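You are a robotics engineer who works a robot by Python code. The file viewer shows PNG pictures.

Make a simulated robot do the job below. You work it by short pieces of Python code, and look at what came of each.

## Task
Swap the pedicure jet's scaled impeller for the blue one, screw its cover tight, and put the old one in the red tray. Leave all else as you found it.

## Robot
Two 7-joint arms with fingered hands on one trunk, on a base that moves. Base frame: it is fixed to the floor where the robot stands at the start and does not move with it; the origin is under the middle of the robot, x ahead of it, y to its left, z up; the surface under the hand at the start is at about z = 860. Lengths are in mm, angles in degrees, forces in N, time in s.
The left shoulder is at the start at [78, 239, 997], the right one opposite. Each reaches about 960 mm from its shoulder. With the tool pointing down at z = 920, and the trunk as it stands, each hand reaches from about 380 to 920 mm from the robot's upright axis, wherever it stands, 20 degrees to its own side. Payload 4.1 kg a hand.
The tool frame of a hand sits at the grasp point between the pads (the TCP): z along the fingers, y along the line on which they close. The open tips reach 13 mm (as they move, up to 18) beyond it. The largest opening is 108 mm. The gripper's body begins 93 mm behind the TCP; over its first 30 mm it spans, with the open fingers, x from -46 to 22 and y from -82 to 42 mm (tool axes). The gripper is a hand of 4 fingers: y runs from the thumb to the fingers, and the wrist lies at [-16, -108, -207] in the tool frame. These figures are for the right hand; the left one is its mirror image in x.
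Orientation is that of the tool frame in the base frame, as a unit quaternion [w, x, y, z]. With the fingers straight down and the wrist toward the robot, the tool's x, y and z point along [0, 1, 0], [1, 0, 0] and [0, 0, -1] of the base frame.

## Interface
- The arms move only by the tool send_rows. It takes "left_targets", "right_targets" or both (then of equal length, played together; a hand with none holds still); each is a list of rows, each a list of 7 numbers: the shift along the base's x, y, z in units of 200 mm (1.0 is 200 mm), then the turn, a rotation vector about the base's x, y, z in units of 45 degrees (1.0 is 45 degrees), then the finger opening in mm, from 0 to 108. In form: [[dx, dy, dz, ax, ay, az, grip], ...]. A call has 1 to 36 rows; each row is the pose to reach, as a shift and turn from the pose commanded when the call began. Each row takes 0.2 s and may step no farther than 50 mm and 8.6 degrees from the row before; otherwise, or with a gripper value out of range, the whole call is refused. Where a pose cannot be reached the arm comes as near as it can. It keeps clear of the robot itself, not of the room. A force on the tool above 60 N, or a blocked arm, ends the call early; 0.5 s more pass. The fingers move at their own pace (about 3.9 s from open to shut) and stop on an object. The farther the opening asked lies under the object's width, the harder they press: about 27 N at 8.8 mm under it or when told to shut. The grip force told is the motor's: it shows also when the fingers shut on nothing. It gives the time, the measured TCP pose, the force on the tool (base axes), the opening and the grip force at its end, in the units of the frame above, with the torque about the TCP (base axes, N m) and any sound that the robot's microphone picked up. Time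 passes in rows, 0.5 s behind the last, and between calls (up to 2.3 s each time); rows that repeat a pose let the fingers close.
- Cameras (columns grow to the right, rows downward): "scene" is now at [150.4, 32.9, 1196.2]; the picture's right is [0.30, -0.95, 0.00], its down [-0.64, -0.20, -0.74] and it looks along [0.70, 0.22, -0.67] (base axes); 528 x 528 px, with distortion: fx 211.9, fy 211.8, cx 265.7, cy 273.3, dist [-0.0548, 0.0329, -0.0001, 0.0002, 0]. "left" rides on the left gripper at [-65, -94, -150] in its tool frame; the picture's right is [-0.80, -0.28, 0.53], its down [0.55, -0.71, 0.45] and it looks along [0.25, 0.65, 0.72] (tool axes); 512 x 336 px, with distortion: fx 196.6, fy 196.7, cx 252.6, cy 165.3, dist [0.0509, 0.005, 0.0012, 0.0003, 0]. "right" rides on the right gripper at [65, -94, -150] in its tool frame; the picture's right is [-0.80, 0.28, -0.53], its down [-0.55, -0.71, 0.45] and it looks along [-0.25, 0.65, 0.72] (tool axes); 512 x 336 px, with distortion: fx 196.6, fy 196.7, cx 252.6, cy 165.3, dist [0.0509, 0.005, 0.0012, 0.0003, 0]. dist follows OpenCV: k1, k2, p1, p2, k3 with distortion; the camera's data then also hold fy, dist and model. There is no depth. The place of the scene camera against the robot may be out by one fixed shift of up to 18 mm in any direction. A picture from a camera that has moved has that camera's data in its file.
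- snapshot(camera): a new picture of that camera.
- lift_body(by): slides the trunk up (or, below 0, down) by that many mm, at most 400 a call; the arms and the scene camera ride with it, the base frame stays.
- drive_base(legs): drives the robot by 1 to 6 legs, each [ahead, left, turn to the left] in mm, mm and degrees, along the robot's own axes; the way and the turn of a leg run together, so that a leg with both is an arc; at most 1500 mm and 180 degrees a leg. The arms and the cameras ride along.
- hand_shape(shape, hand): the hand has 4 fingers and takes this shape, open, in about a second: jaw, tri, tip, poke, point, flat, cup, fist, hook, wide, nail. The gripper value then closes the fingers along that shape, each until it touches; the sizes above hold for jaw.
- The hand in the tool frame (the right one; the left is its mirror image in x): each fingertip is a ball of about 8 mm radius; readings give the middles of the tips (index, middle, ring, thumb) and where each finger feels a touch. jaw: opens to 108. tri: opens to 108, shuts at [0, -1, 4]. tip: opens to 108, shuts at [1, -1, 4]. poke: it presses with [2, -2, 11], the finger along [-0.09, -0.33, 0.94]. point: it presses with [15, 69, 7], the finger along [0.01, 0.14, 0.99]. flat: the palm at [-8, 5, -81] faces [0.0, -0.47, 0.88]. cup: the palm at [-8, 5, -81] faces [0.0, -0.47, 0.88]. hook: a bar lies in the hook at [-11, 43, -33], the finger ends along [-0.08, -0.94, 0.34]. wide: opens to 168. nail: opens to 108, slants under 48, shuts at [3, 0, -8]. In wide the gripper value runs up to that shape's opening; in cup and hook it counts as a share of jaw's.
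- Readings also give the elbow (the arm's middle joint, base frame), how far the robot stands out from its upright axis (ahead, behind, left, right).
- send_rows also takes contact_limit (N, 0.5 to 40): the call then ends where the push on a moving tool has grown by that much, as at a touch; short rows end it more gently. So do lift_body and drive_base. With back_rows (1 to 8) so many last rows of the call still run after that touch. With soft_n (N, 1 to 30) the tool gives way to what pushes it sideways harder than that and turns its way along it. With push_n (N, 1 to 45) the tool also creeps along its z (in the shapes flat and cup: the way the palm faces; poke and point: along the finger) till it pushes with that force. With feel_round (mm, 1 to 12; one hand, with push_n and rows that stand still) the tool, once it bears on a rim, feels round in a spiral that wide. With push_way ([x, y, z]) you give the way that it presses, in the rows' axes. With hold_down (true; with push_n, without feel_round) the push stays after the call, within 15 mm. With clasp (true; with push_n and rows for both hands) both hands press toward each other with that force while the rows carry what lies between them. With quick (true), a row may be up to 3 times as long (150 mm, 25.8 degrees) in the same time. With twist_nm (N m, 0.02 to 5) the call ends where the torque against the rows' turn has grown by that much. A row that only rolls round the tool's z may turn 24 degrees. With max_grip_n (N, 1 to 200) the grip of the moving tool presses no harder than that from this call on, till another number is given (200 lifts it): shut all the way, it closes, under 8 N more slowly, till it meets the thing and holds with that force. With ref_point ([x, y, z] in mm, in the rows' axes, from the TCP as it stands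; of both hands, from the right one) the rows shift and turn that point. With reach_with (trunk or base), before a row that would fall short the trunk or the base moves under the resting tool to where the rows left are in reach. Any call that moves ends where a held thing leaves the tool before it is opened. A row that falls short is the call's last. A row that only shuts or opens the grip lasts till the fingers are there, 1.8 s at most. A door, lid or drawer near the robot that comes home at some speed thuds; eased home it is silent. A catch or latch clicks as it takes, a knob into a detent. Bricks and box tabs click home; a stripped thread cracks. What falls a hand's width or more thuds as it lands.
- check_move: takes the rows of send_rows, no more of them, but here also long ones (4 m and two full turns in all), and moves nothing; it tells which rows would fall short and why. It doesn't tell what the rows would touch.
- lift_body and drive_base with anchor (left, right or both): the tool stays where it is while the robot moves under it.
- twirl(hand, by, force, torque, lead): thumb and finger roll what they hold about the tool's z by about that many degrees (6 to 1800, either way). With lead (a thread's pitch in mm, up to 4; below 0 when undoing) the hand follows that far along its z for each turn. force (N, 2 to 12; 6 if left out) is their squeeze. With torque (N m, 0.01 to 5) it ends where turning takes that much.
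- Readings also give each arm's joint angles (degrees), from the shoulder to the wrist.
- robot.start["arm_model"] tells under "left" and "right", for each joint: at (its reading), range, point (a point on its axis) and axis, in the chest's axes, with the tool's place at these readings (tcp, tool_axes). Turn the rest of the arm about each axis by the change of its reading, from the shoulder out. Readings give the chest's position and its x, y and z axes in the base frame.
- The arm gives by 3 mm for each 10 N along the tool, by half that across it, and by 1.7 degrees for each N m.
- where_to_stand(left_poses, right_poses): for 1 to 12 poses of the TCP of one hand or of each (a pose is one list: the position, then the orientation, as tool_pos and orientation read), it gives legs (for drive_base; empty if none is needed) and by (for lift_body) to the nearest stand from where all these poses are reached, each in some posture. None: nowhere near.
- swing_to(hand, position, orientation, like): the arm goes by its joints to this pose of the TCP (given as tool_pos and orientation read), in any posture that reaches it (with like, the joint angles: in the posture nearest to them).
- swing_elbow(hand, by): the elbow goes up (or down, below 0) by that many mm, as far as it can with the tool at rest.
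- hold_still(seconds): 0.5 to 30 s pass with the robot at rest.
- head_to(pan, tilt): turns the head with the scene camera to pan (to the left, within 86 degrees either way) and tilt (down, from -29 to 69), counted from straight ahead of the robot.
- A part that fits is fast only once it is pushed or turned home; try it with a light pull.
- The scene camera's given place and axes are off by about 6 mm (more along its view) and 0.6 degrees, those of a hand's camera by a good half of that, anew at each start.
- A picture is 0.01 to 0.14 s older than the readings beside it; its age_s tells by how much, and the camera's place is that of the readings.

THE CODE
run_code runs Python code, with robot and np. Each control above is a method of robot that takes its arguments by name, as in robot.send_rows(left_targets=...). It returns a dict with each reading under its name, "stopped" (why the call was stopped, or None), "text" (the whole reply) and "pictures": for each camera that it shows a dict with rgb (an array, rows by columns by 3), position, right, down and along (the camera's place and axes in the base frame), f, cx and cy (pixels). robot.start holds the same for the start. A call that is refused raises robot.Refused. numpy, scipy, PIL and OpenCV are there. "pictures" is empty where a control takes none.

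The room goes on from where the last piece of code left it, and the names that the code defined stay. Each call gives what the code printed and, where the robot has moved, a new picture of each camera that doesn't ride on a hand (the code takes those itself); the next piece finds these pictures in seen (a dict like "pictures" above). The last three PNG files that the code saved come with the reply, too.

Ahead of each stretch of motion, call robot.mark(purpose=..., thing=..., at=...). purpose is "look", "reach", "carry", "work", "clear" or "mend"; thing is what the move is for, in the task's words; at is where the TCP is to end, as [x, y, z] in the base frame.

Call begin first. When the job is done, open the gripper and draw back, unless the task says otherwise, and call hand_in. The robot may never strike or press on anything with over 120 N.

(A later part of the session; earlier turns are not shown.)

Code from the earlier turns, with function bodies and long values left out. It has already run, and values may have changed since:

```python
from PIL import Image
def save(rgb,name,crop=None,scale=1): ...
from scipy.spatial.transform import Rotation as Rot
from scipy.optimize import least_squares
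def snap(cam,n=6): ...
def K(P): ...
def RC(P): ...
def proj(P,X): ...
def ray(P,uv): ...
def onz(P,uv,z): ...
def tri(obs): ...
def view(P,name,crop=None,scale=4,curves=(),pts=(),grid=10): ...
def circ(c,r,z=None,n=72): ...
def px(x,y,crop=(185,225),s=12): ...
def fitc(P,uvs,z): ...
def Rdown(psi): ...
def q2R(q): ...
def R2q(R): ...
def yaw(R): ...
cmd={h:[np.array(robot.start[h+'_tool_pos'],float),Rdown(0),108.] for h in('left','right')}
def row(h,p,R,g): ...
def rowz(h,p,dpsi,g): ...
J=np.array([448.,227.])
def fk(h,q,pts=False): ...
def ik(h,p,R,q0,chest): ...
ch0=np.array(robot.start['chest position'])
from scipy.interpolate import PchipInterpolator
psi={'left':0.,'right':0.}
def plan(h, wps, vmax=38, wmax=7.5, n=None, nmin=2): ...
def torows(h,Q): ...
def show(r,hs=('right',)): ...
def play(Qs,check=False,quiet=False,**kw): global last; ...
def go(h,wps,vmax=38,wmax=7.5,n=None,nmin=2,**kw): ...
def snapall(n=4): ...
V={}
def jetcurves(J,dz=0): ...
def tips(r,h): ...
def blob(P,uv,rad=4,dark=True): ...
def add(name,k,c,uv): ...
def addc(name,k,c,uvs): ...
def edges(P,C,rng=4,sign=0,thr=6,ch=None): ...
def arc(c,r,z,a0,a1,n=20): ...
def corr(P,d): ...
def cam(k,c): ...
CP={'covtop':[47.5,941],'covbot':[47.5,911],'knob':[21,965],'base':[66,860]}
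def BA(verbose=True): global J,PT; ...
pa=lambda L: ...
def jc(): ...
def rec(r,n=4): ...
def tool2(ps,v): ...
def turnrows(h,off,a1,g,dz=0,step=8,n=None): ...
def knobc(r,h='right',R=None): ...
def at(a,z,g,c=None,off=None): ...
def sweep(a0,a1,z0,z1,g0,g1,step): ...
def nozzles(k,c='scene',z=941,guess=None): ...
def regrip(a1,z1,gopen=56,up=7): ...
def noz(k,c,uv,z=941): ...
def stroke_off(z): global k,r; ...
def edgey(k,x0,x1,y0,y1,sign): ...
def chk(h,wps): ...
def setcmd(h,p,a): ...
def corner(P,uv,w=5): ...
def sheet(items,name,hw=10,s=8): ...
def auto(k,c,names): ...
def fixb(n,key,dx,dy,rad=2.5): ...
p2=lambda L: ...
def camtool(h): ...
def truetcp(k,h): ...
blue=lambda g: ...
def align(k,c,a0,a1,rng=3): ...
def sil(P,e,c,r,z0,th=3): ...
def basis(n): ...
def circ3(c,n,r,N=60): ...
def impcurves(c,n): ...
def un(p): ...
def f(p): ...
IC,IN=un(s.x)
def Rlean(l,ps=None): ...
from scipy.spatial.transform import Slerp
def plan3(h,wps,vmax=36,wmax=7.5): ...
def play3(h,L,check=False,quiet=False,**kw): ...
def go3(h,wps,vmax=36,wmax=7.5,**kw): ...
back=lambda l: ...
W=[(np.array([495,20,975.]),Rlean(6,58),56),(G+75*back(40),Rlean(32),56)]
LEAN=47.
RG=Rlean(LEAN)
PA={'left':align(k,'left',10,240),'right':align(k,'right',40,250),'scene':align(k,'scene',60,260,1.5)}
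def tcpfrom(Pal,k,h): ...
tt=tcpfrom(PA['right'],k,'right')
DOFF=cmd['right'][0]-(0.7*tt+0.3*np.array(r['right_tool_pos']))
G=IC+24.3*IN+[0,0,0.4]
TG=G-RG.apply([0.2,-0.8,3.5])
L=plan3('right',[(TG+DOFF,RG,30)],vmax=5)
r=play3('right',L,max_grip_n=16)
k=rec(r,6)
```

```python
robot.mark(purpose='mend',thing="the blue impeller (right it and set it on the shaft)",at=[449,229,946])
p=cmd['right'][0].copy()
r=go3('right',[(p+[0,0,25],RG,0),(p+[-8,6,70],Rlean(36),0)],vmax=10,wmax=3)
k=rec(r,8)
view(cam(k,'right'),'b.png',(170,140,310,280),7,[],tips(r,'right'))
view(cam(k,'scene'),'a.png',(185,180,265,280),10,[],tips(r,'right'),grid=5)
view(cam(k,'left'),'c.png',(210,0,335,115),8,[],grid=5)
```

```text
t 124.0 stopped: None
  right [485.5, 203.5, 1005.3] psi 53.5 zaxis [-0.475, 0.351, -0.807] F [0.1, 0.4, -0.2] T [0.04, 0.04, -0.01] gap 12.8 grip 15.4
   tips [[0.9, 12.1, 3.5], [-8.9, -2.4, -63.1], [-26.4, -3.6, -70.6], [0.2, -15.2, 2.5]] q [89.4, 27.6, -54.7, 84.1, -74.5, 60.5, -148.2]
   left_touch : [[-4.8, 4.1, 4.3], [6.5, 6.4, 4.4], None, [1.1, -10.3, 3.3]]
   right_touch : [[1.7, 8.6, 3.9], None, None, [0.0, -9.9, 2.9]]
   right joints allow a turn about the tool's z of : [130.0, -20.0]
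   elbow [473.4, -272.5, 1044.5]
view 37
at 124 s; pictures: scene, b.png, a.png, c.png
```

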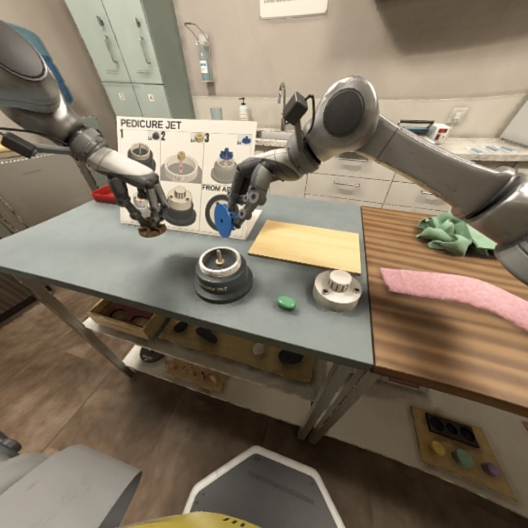

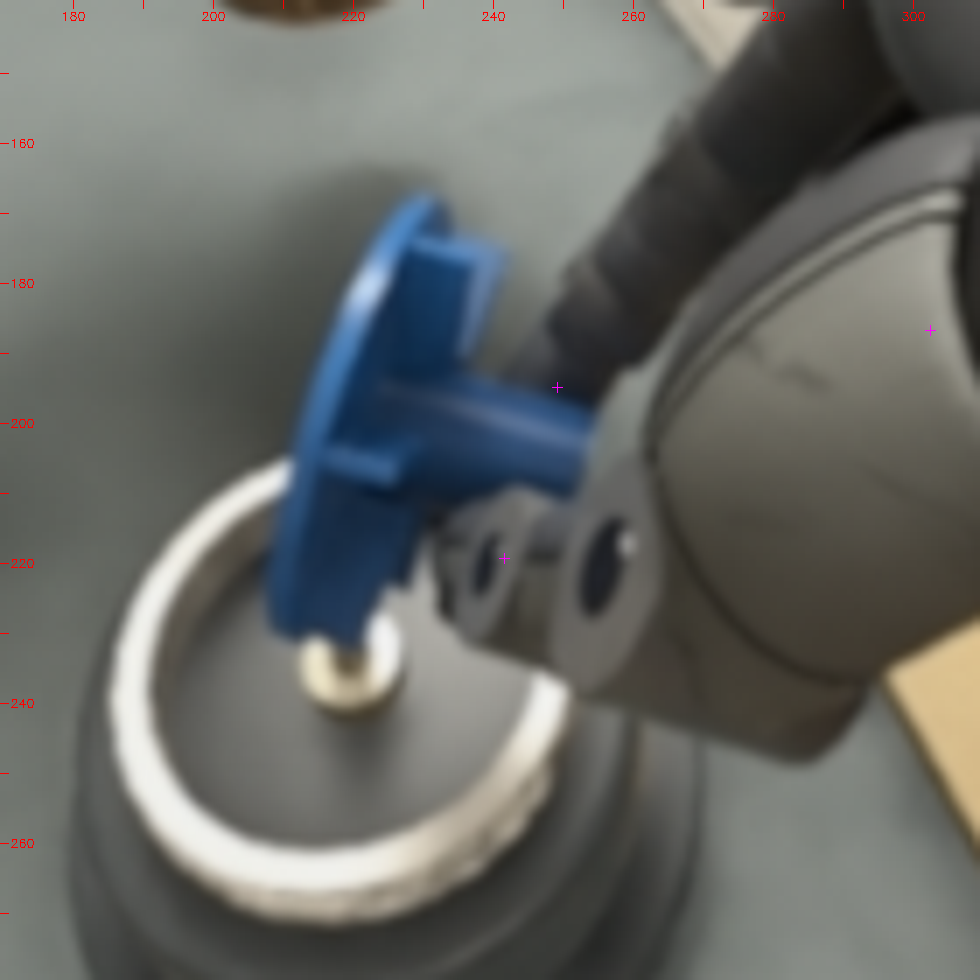

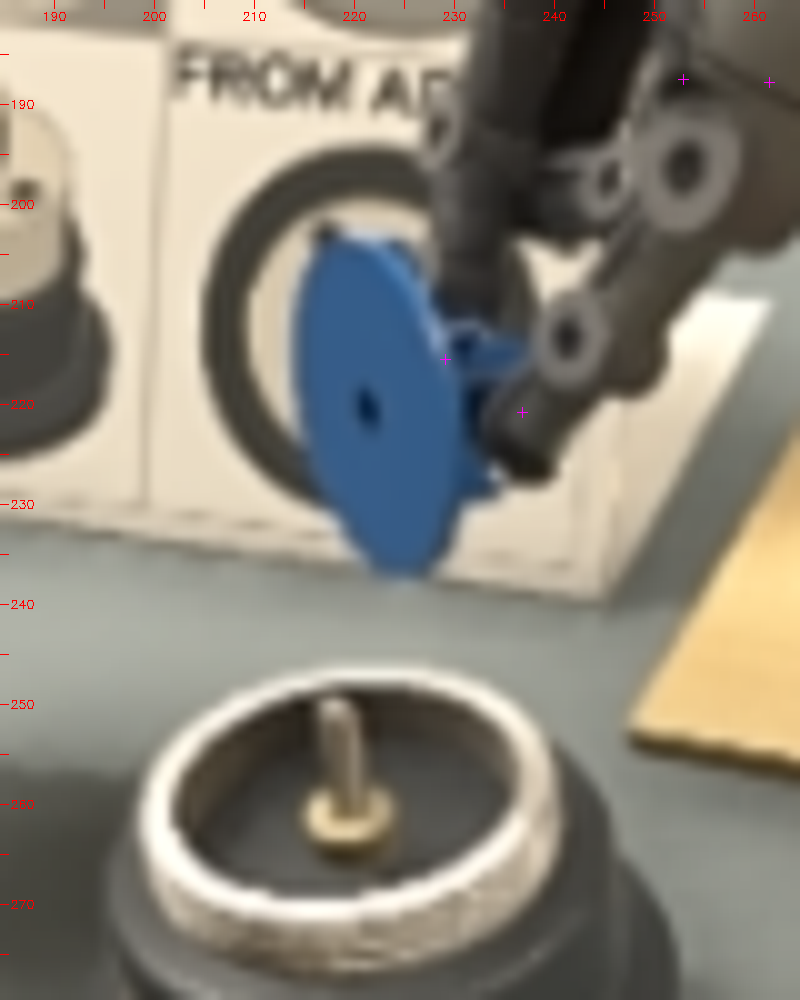

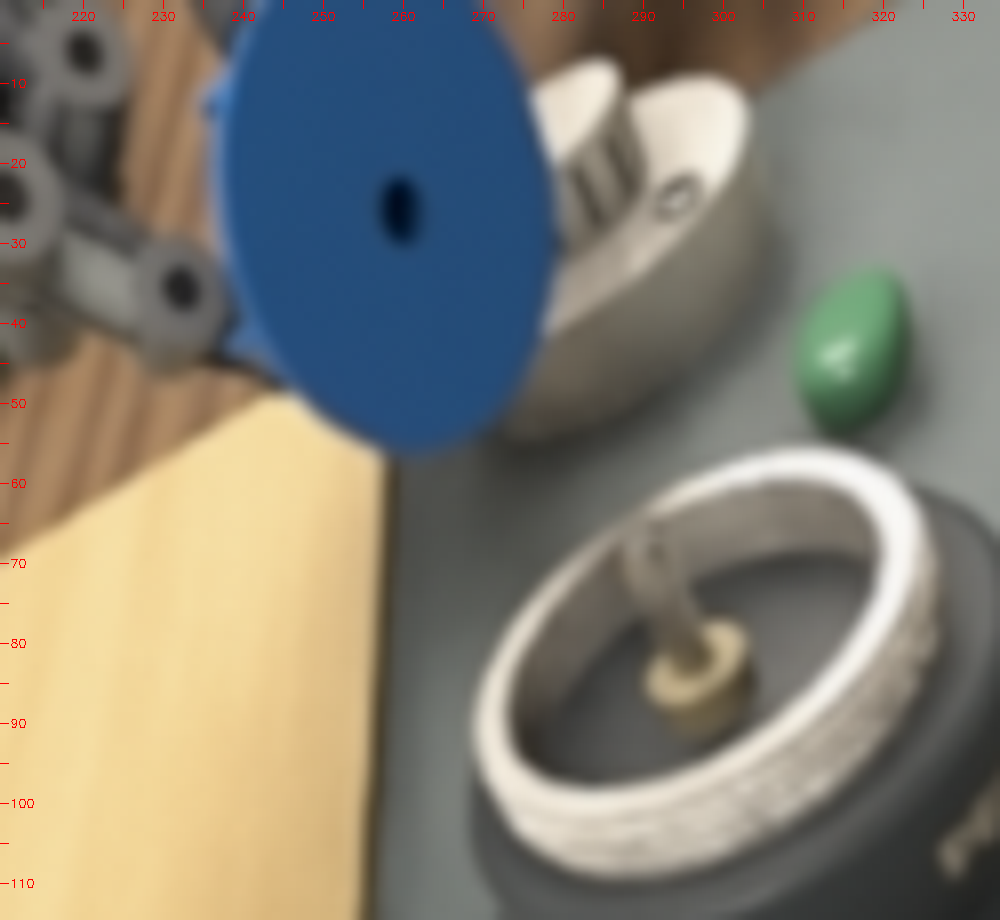

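```python
def hull(P,c,n):
    uv=proj(P,np.vstack([circ3(c,n,31,90),circ3(c+3*n,n,31,90)]))
    from scipy.spatial import ConvexHull
    return ConvexHull(uv).equations
def sd(P,c,n,e):
    H=hull(P,c,n); return (e@H[:,:2].T+H[:,2]).max(1)
def contour(P,c,n,rng=2.0):
    # blue-outline points near the model disc silhouette
    from scipy.ndimage import map_coordinates
    uv=proj(P,np.vstack([circ3(c,n,31,48),circ3(c+3*n,n,31,48)]))
    from scipy.spatial import ConvexHull
    v=uv[ConvexHull(uv).vertices]; g=P['rgb'].astype(np.float32); out=[]
    for i in range(len(v)):
        t=v[(i+1)%len(v)]-v[i-1]; t/=np.linalg.norm(t); nr=np.array([t[1],-t[0]])
        s=np.arange(-rng-1,rng+1.01,.2); p=v[i]+s[:,None]*nr
        if p.min()<1: continue
        C=np.stack([map_coordinates(g[...,j],[p[:,1],p[:,0]],order=1) for j in range(3)],1)
        a,b=C[:3].mean(0),C[-3:].mean(0)
        if a[2]-a[0]<22 or b[2]-b[0]>12 or np.linalg.norm(a-b)<30: continue
        w=(C-a)@(b-a)/((b-a)@(b-a)); j=np.argmax(w>.5)
        if j>0: out.append(v[i]+nr*(s[j-1]+.2*(.5-w[j-1])/(w[j]-w[j-1])))
    return np.array(out).reshape(-1,2)
def fitimp(PA,c,n,pts=(),it=3,prior=(3,.1)):
    c0,n0=c.copy(),n.copy(); a,b=basis(n0)
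    u=lambda p:(c0+p[:3],(n0+p[3]*a+p[4]*b)/np.linalg.norm(n0+p[3]*a+p[4]*b)); x=np.zeros(5)
    for _ in range(it):
        E={cc:contour(P,*u(x),rng=1.5 if cc=='scene' else 2) for cc,P in PA.items()}
        def f(p):
            c,n=u(p); o=[sd(PA[cc],c,n,e)/.35 for cc,e in E.items() if len(e)]
            o+=[(proj(PA[cc],c+s*n)[0]-uv)/.15 for cc,s,uv in pts]
            return np.concatenate(o+[p[:3]/prior[0],p[3:]/prior[1]])
        s=least_squares(f,x,loss='cauchy',f_scale=1.5,diff_step=None); x=s.x
    print('fit',u(x),'sd',np.sqrt(np.diag(np.linalg.inv(s.jac.T@s.jac))).round(3).tolist(),{cc:(len(e),round(float(np.median(np.abs(sd(PA[cc],*u(x),e)))),2) if len(e) else None) for cc,e in E.items()})
    return u(x)
PA={'left':align(k,'left',10,240),'right':align(k,'right',130,300),'scene':align(k,'scene',60,300,1.5)}
pts=[('scene',0,blob(PA['scene'],(221.3,220.3),3)),('left',0,blob(PA['left'],(259.6,25.8),6))]
c=tri([(PA[a],u) for a,_,u in pts])[0]; n=(Rlean(36)*RG.inv()).apply(IN)
c,n=fitimp(PA,c,n,pts)
tt=tcpfrom(PA['right'],k,'right'); Rn=cmd['right'][1]
CT=Rn.inv().apply(c-tt); NT=Rn.inv().apply(n); print('tcp',tt,cmd['right'][0]-tt,'in tool',CT,NT.tolist(),np.degrees(np.arctan2(-NT[0],-NT[2])))
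KH=k
Image.fromarray(np.hstack([view(PA['right'],None,(195,155,270,240),7,impcurves(c,n)),view(PA['left'],None,(225,0,290,85),7,impcurves(c,n))])).save('b.png')
view(PA['scene'],'a.png',(200,190,250,250),10,impcurves(c,n))
def upright(R,NT):
    v=R.apply(NT); ax=np.cross(v,[0,0,1.]); return Rot.from_rotvec(ax/np.linalg.norm(ax)*np.arccos(v[2]))*R
for ps in(53.4,65,75):
    RF=upright(Rlean(-66,ps),NT); TF=np.array([*J,958])-RF.apply(CT)
    W=[(np.array([465,218,1008.]),Rlean(-15,(ps+53.4)/2),0),(TF+[0,0,12],RF,0),(TF-[0,0,41],RF,0)]
    print(ps,TF,'cam',TF+RF.apply([65,-94,-150]),'wrist',TF+RF.apply([-16,-108,-207])); go3('right',W,check=True)
    q,e=ik('right',TF,RF,np.array([130,6,-87,95,-120,90,-134.]),ch0); print(q.round(),e,(fk('right',q,True)[2][[3,5]]+ch0).round().tolist())
```

```text
left 19 [ 0.68 -1.29  0.48] 3.347804247146559
right 15 [0.79 0.85 0.15] 0.41414101424513466
scene 22 [ 0.46  0.21 -0.9 ] 0.7839639158873649
fit (array([ 463.79,  218.04, 1005.86]), array([ 0.81, -0.57, -0.14])) sd [0.095, 0.134, 0.115, 0.004, 0.005] {'left': (35, 0.31), 'right': (30, 0.18), 'scene': (42, 0.4)}
tcp [ 486.56  202.79 1003.78] [-0.27  2.74  1.41] in tool [23.37 -1.34 14.42] [-0.8848380539744585, 0.02416772071802812, -0.46527146862233987] 62.26340816499777
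53.4 [449.44 229.33 985.42] cam [262.38 250.99 995.42] wrist [ 242.37  245.47 1093.27]
right hand would fall short: row 15, 16, 17 (row 15: the arm would meet the robot's body; short by 12.0 mm and 4.0 degrees; the last pose is in reach with the trunk moved by -250.0 mm; with reach_with the robot looks for a place from which the rows are in reach)
right fingertips at the last pose, as now bent (base frame): [[458.0, 236.0, 942.0], [404.0, 255.0, 981.0], [405.0, 253.0, 1001.0], [441.0, 214.0, 942.0]]
[ 132.    3.  -78.   92. -120.   98. -139.] 0.00018012141006209845 [[351.0, -37.0, 1232.0], [242.0, 245.0, 1093.0]]
65 [449.12 229.07 985.42] cam [261.53 212.68 995.42] wrist [ 243.05  203.25 1093.27]
every row is in reach
right fingertips at the last pose, as now bent (base frame): [[456.0, 237.0, 942.0], [399.0, 246.0, 981.0], [400.0, 244.0, 1001.0], [444.0, 213.0, 942.0]]
[ 132.    8.  -79.  101. -123.   89. -139.] 7.91350139915243e-05 [[356.0, -68.0, 1250.0], [243.0, 203.0, 1093.0]]
75 [448.9  228.81 985.42] cam [267.   180.08 995.42] wrist [ 250.44  167.59 1093.27]
every row is in reach
right fingertips at the last pose, as now bent (base frame): [[454.0, 238.0, 942.0], [397.0, 237.0, 981.0], [398.0, 235.0, 1001.0], [446.0, 212.0, 942.0]]
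[ 132.   13.  -81.  107. -126.   80. -140.] 0.0004391555465585355 [[361.0, -97.0, 1263.0], [251.0, 167.0, 1093.0]]
at 124 s; pictures: scene, b.png, a.png
```

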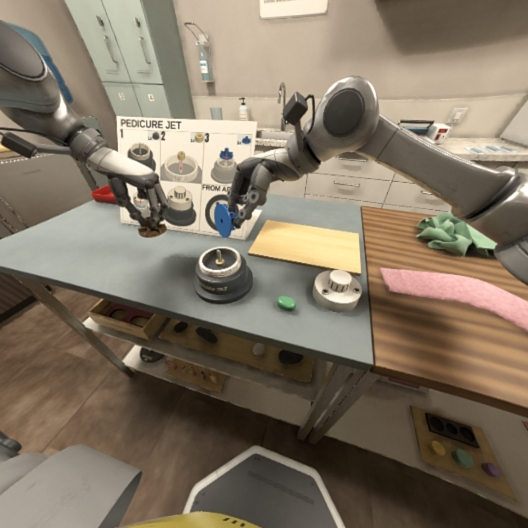

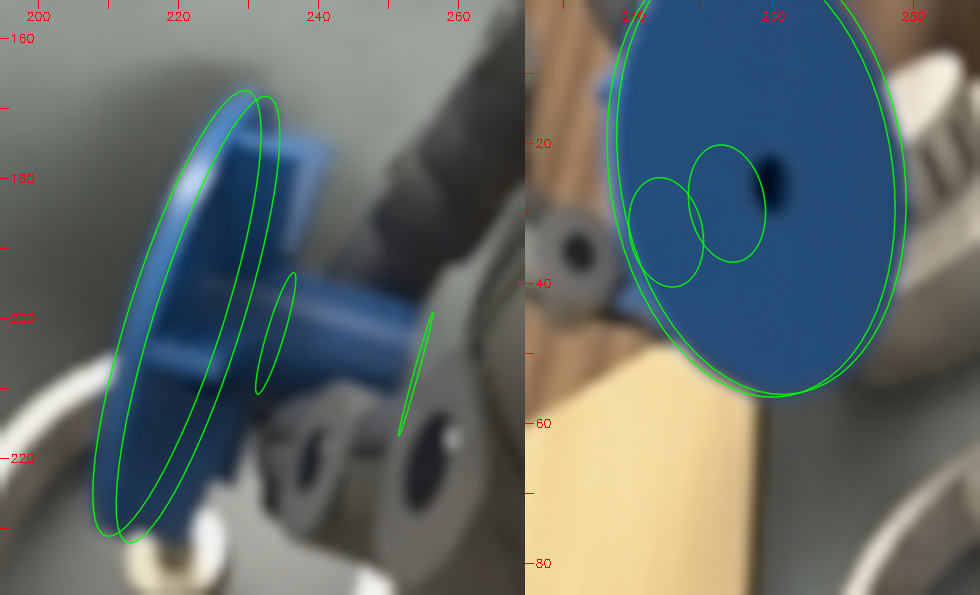

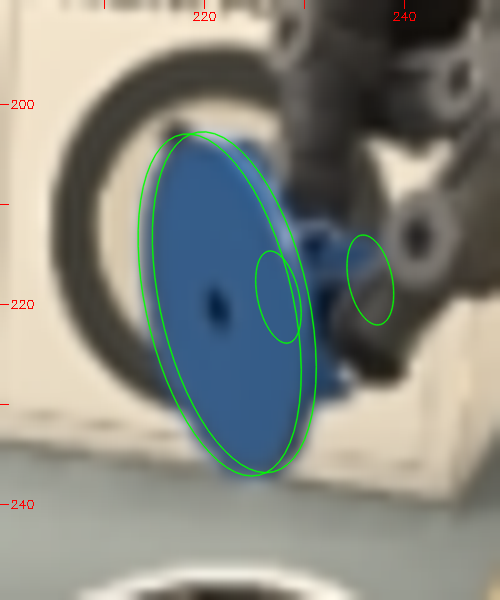

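```python
RF=upright(Rlean(-66,75),NT); TF=np.array([*J,959])-RF.apply(CT); DOFF=np.array([1.2,1.5,.7])
W=[(np.array([468,216,1010.]),Rlean(-12,64),0),(TF+DOFF+[0,0,14],Rlean(-57,74),0),(TF+DOFF,RF,0)]
go3('right',W,vmax=8,wmax=6.5,check=True)
r=go3('right',W,vmax=8,wmax=6.5)
k=rec(r,8)
tt=truetcp(k,'right'); Rm=q2R(r['right_orientation']); c=tt+Rm.apply(CT); n=Rm.apply(NT); print(tt,c,n.tolist())
view(cam(k,'right'),'b.png',(130,130,300,280),6,impcurves(c,n)+[circ(J,*CP['rimin'])],tips(r,'right'))
view(cam(k,'scene'),'a.png',(175,200,265,310),8,[],tips(r,'right'),grid=5)
view(cam(k,'left'),'c.png',(230,0,355,115),8,impcurves(c,n),grid=5)
```

```text
every row is in reach
right fingertips at the last pose, as now bent (base frame): [[455.0, 240.0, 984.0], [398.0, 238.0, 1024.0], [399.0, 237.0, 1044.0], [447.0, 214.0, 985.0]]
t 128.3 stopped: None
  right [449.0, 229.0, 986.6] psi 75.1 zaxis [0.857, -0.218, -0.466] F [0.4, 0.7, -0.9] T [-0.01, 0.0, 0.04] gap 13.0 grip 15.9
   tips [[0.9, 12.1, 3.5], [-8.9, -2.4, -63.1], [-26.4, -3.6, -70.6], [0.2, -15.2, 2.5]] q [132.0, 13.6, -79.4, 108.0, -126.2, 81.3, -140.5]
   left_touch : [[-5.9, 4.7, 3.8], [7.3, 5.5, 3.4], None, [0.7, -10.2, 3.3]]
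   right_touch : [[1.1, 7.6, 4.0], None, None, [0.6, -9.8, 2.1]]
   right joints allow a turn about the tool's z of : [10.0, -20.0]
   elbow [363.8, -102.3, 1265.0]
view 38
[447.57 229.66 985.95] [449.16 228.44 958.54] [0.0021458143292541042, 0.0030535845357480456, 0.999993035526922]
at 128 s; pictures: scene, b.png, a.png, c.png
```

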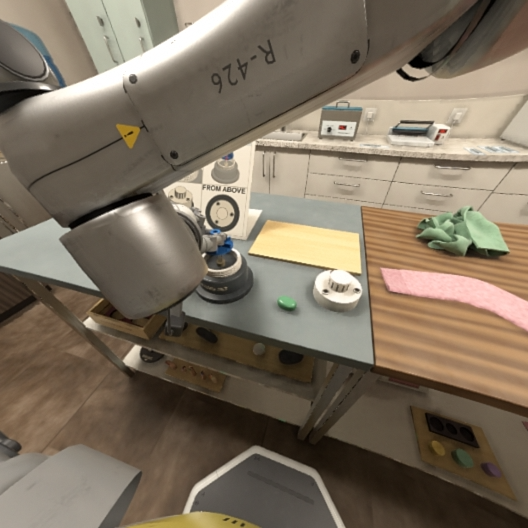

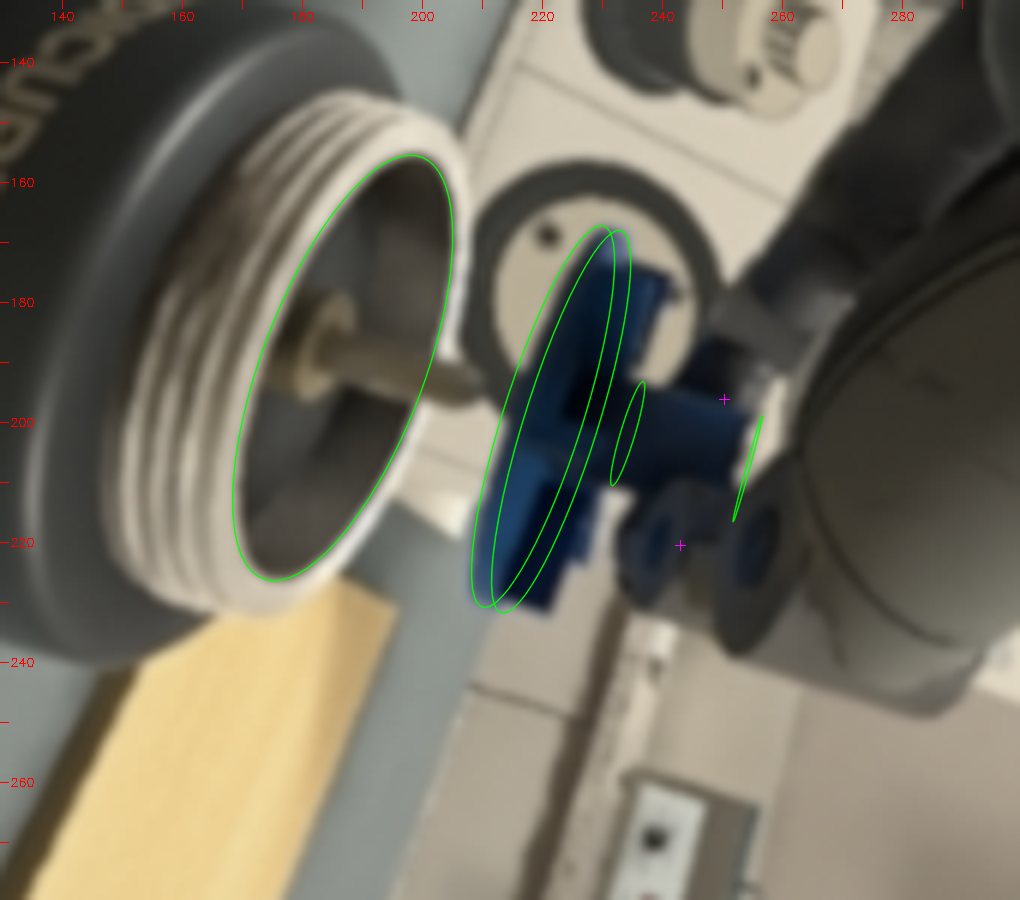

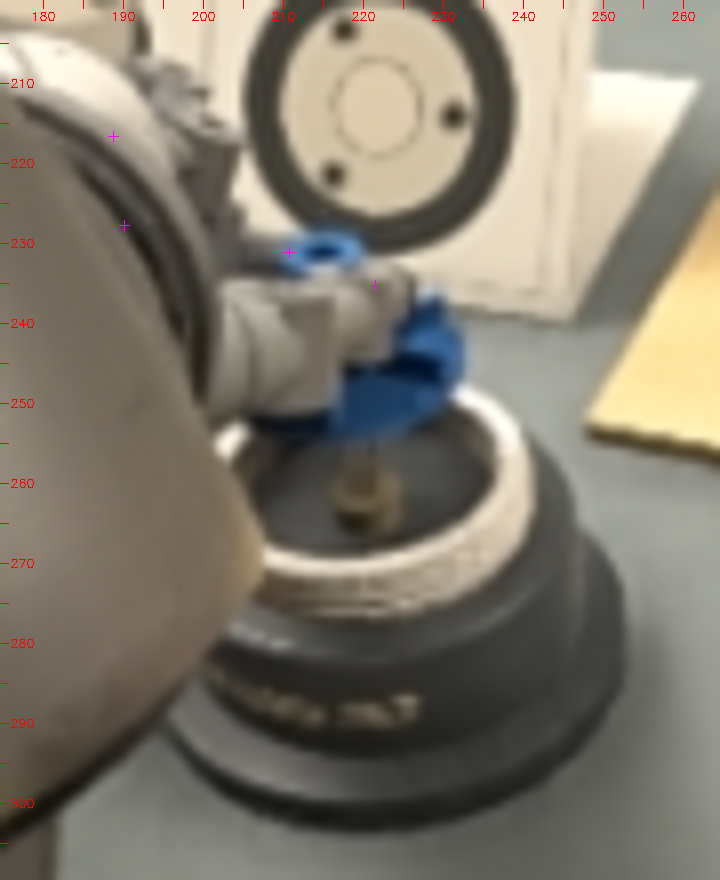

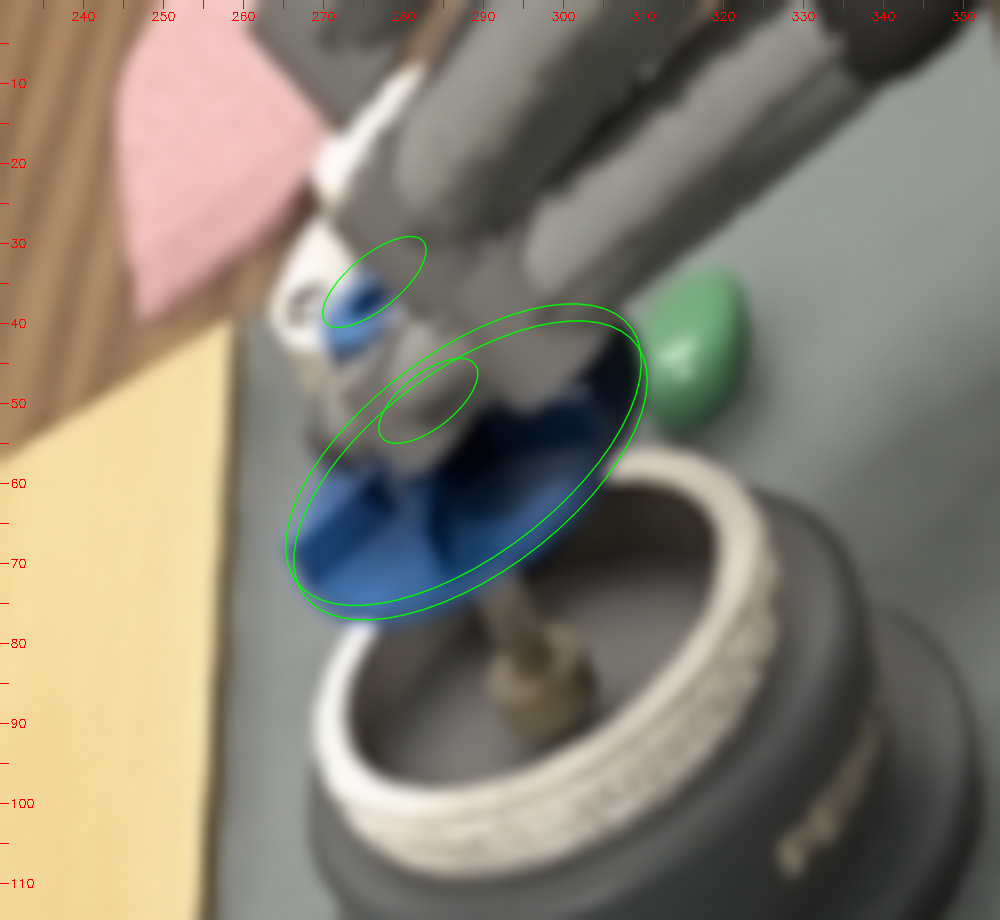

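```python
PA={'left':align(k,'left',10,240),'right':align(k,'right',0,360,1.5),'scene':align(k,'scene',175,310,1.5)}
hs=blob(PA['scene'],(215.2,231),2.2); hl=blob(PA['left'],(275,37.3),2.5); print(hs,hl,tri([(PA['scene'],hs),(PA['left'],hl)]))
c2,n2=fitimp(PA,c,n,[('scene',31.3,hs)],prior=(2,.04))
print('offset',c2[:2]-J,'tilt deg',np.degrees(n2[:2]))
ax=np.array([[*J,918],[*J,995]])
view(PA['right'],'b.png',(160,145,270,240),9,impcurves(c2,n2)[:2]+[circ(J,*CP['rimin']),ax],[c2,c2+31*n2])
view(PA['left'],'c.png',(255,20,335,110),9,impcurves(c2,n2)[:2]+[circ(J,*CP['rimin']),ax],[c2,c2+31*n2])
```

```text
left 21 [ 0.63 -1.18  0.01] 0.29084833229333257
right 32 [-0.07 -0.07 -1.49] 0.9061149782825562
scene 11 [ 0.56  0.08 -0.01] 0.6895563729059128
[214.93 231.  ] [275.79  37.02] (array([449.97, 227.21, 989.56]), [array([ 0., -0.]), array([0., 0.])])
fit (array([447.35, 227.68, 958.15]), array([ 0.06, -0.  ,  1.  ])) sd [0.203, 0.195, 0.119, 0.005, 0.004] {'left': (25, 0.27), 'right': (30, 0.2), 'scene': (21, 0.23)}
offset [-3.19  0.02] tilt deg [ 3.32 -0.17]
at 128 s; pictures: b.png, c.png
```

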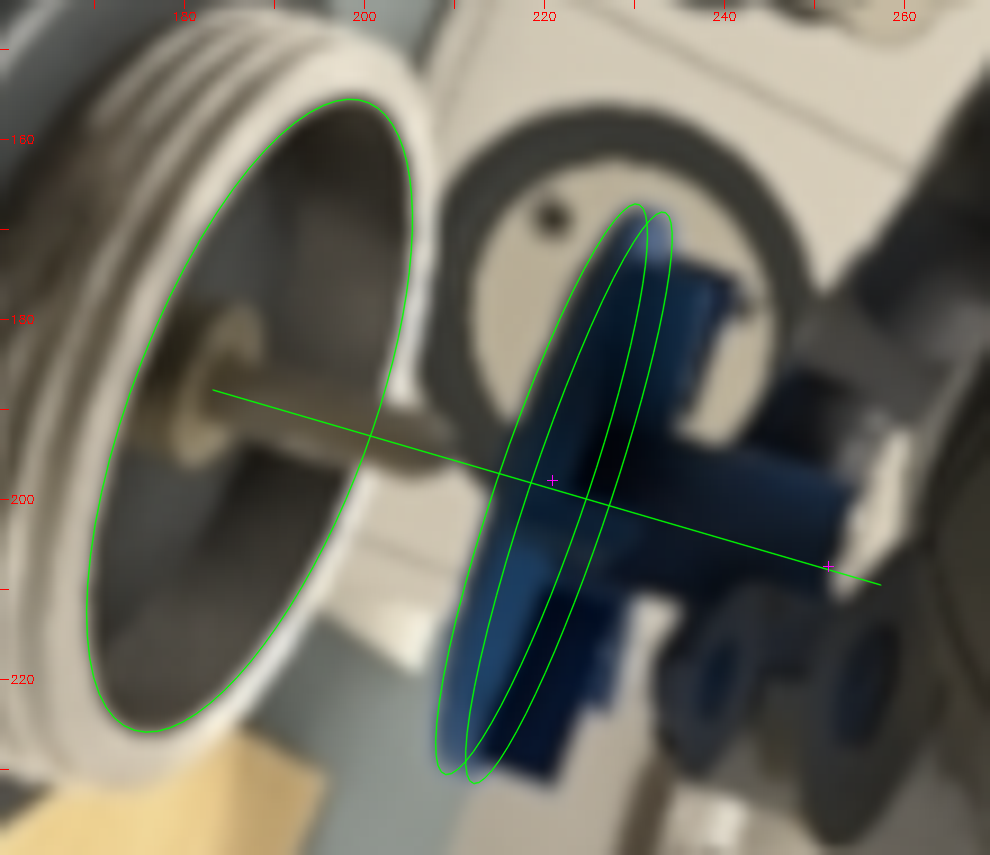

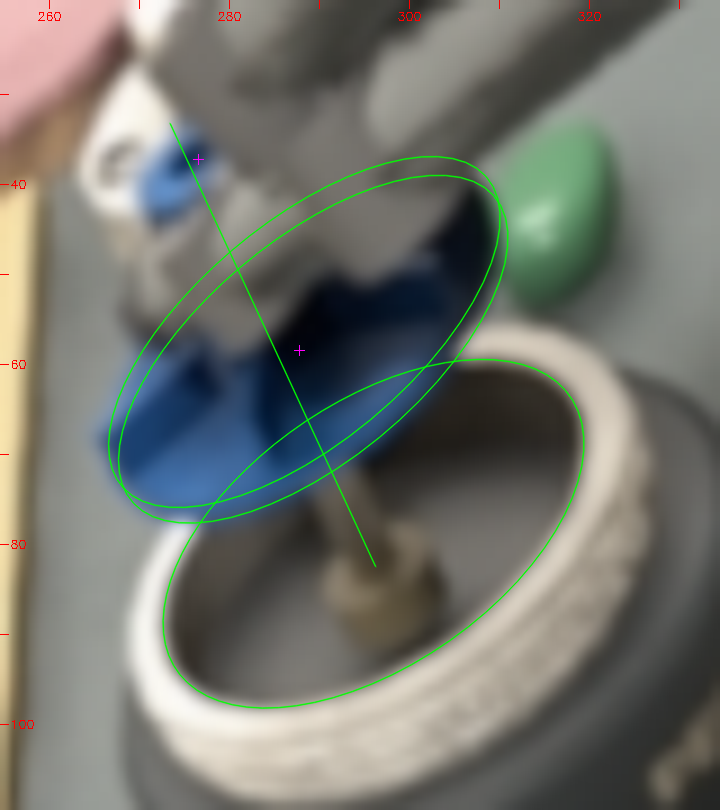

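```python
def gam(P,g=.6):
    Q=dict(P); Q['rgb']=(255*(P['rgb']/255.)**g).astype(np.uint8); return Q
ref=np.array([*J,957.3]); up=np.array([0,0,1.])
P29=align(29,'left',10,240); S29=align(29,'scene',175,310,1.5)
cur=[circ(ref,31.3),circ(ref+[0,0,3],31.3),circ(ref+[0,0,31.3],8.3)]
Image.fromarray(np.vstack([np.hstack([view(gam(P),None,(258,25,322,88),9,cu,grid=5) for P in(P29,PA['left'])]) for cu in([],cur)])).save('a.png')
Image.fromarray(np.vstack([np.hstack([view(gam(P),None,(196,222,244,262),12,cu,grid=5) for P in(S29,PA['scene'])]) for cu in([],cur)])).save('b.png')
Image.fromarray(np.hstack([view(gam(V[j]['right']),None,(200,160,265,240),9,[],grid=5) for j in(KH,k)])).save('c.png')
```

```text
left 19 [ 0.69 -1.21  0.1 ] 0.2929216352003901
scene 11 [ 0.3   0.21 -0.07] 0.630913609434491
at 128 s; pictures: a.png, b.png, c.png
```

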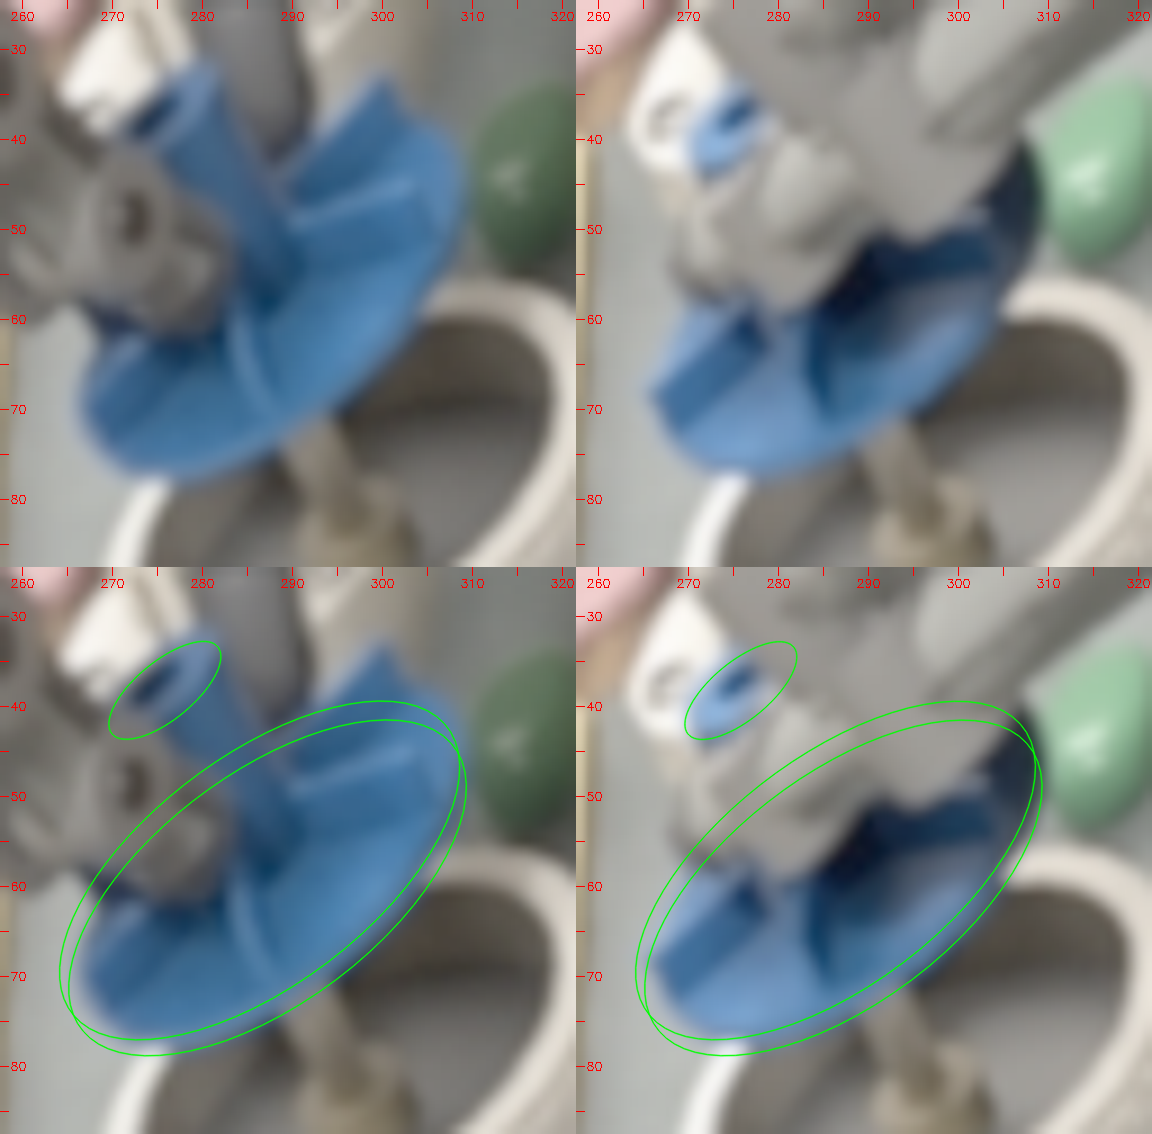

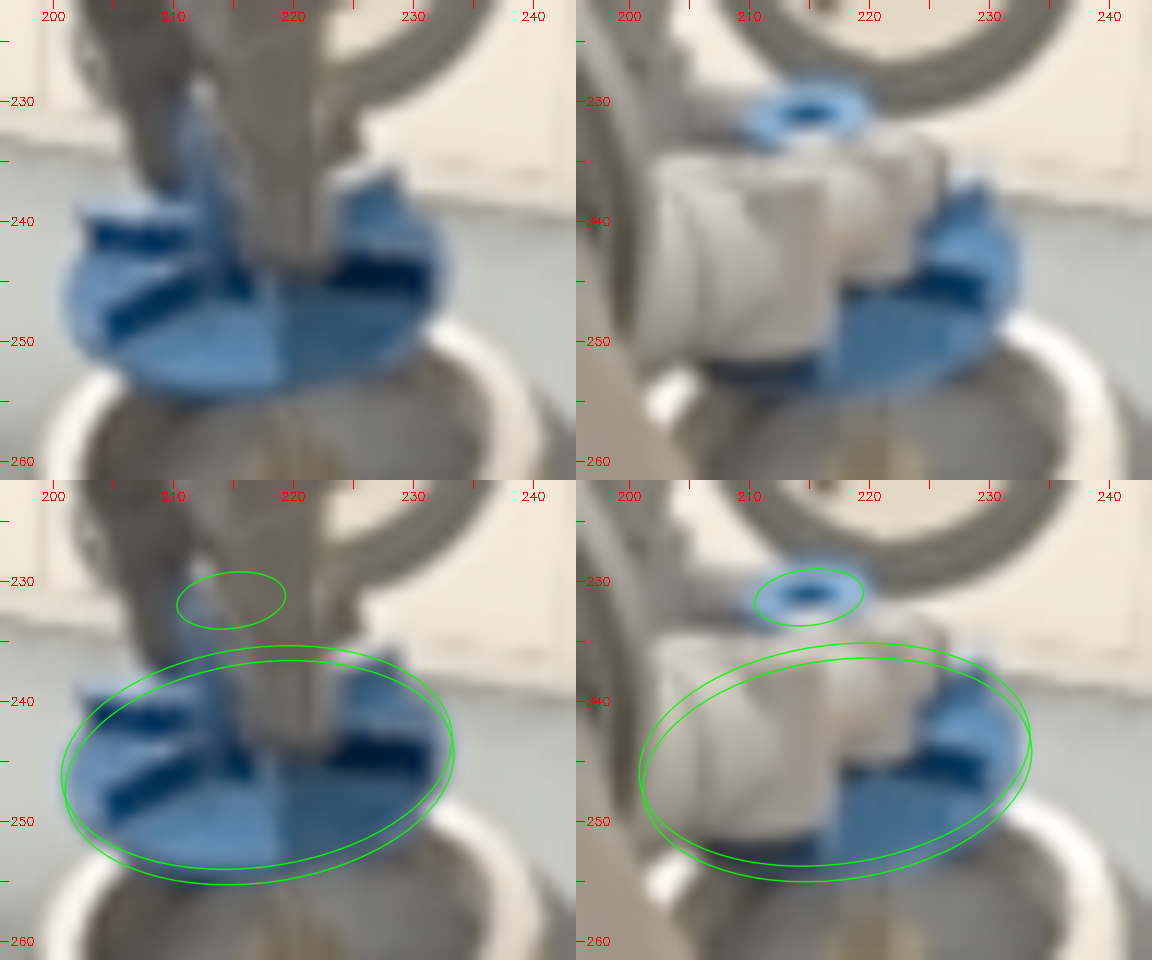

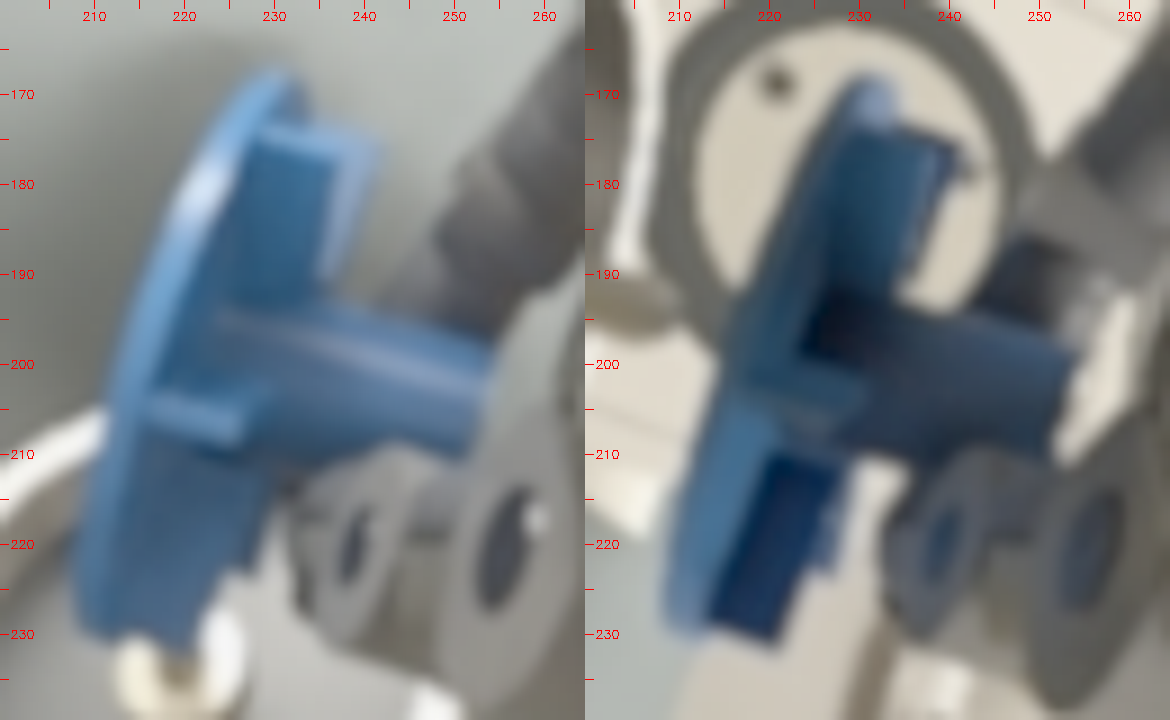

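```python
p=cmd['right'][0]+[1.0,-0.3,0]; RF2=Rot.from_rotvec([0,-1.5,0],degrees=True)*RF
W=[(p+[0,0,-7],RF2,0),(p+[0,0,-43],RF2,0)]
go3('right',W,vmax=2.8,check=True)
PINS=p.copy()
r=go3('right',W,vmax=2.8,contact_limit=3)
k=rec(r,6)
view(cam(k,'left'),'a.png',(250,20,350,120),8,[circ(J,8.5,950.4)])
view(cam(k,'right'),'b.png',(160,140,290,260),8,[circ(J,*CP['rimin']),circ(J,8.5,950.4)])
view(cam(k,'scene'),'c.png',(180,210,260,290),10,[circ(J,8.5,950.4)])
```

```text
every row is in reach
right fingertips at the last pose, as now bent (base frame): [[456.0, 239.0, 942.0], [398.0, 238.0, 980.0], [398.0, 236.0, 999.0], [449.0, 213.0, 942.0]]
t 130.5 stopped: stopped in row 8 (right hand): the force on the tool changed by as much as was asked; the commanded pose now lies on the row's line, as far along as the tool got
  right [449.6, 229.4, 973.9] psi 75.2 zaxis [0.869, -0.217, -0.445] F [-0.1, -0.1, 0.2] T [0.01, 0.01, -0.02] gap 13.0 grip 16.9
   tips [[0.9, 12.1, 3.5], [-8.9, -2.4, -63.1], [-26.4, -3.6, -70.6], [0.2, -15.2, 2.5]] q [131.9, 12.0, -80.9, 108.9, -128.4, 82.6, -138.3]
   left_touch : [[-5.5, 3.8, 4.8], [7.2, 5.7, 4.7], None, [1.1, -9.8, 2.9]]
   right_touch : [[1.2, 7.8, 3.8], None, None, [-0.1, -9.3, 2.2]]
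   right joints allow a turn about the tool's z of : [0.0, -30.0]
   stopped in row 8 (right hand) : the force on the tool changed by as much as was asked; the commanded pose now lies on the row's line, as far along as the tool got
   elbow [363.5, -91.5, 1259.0]
view 39
at 130 s; pictures: scene, a.png, b.png, c.png
```

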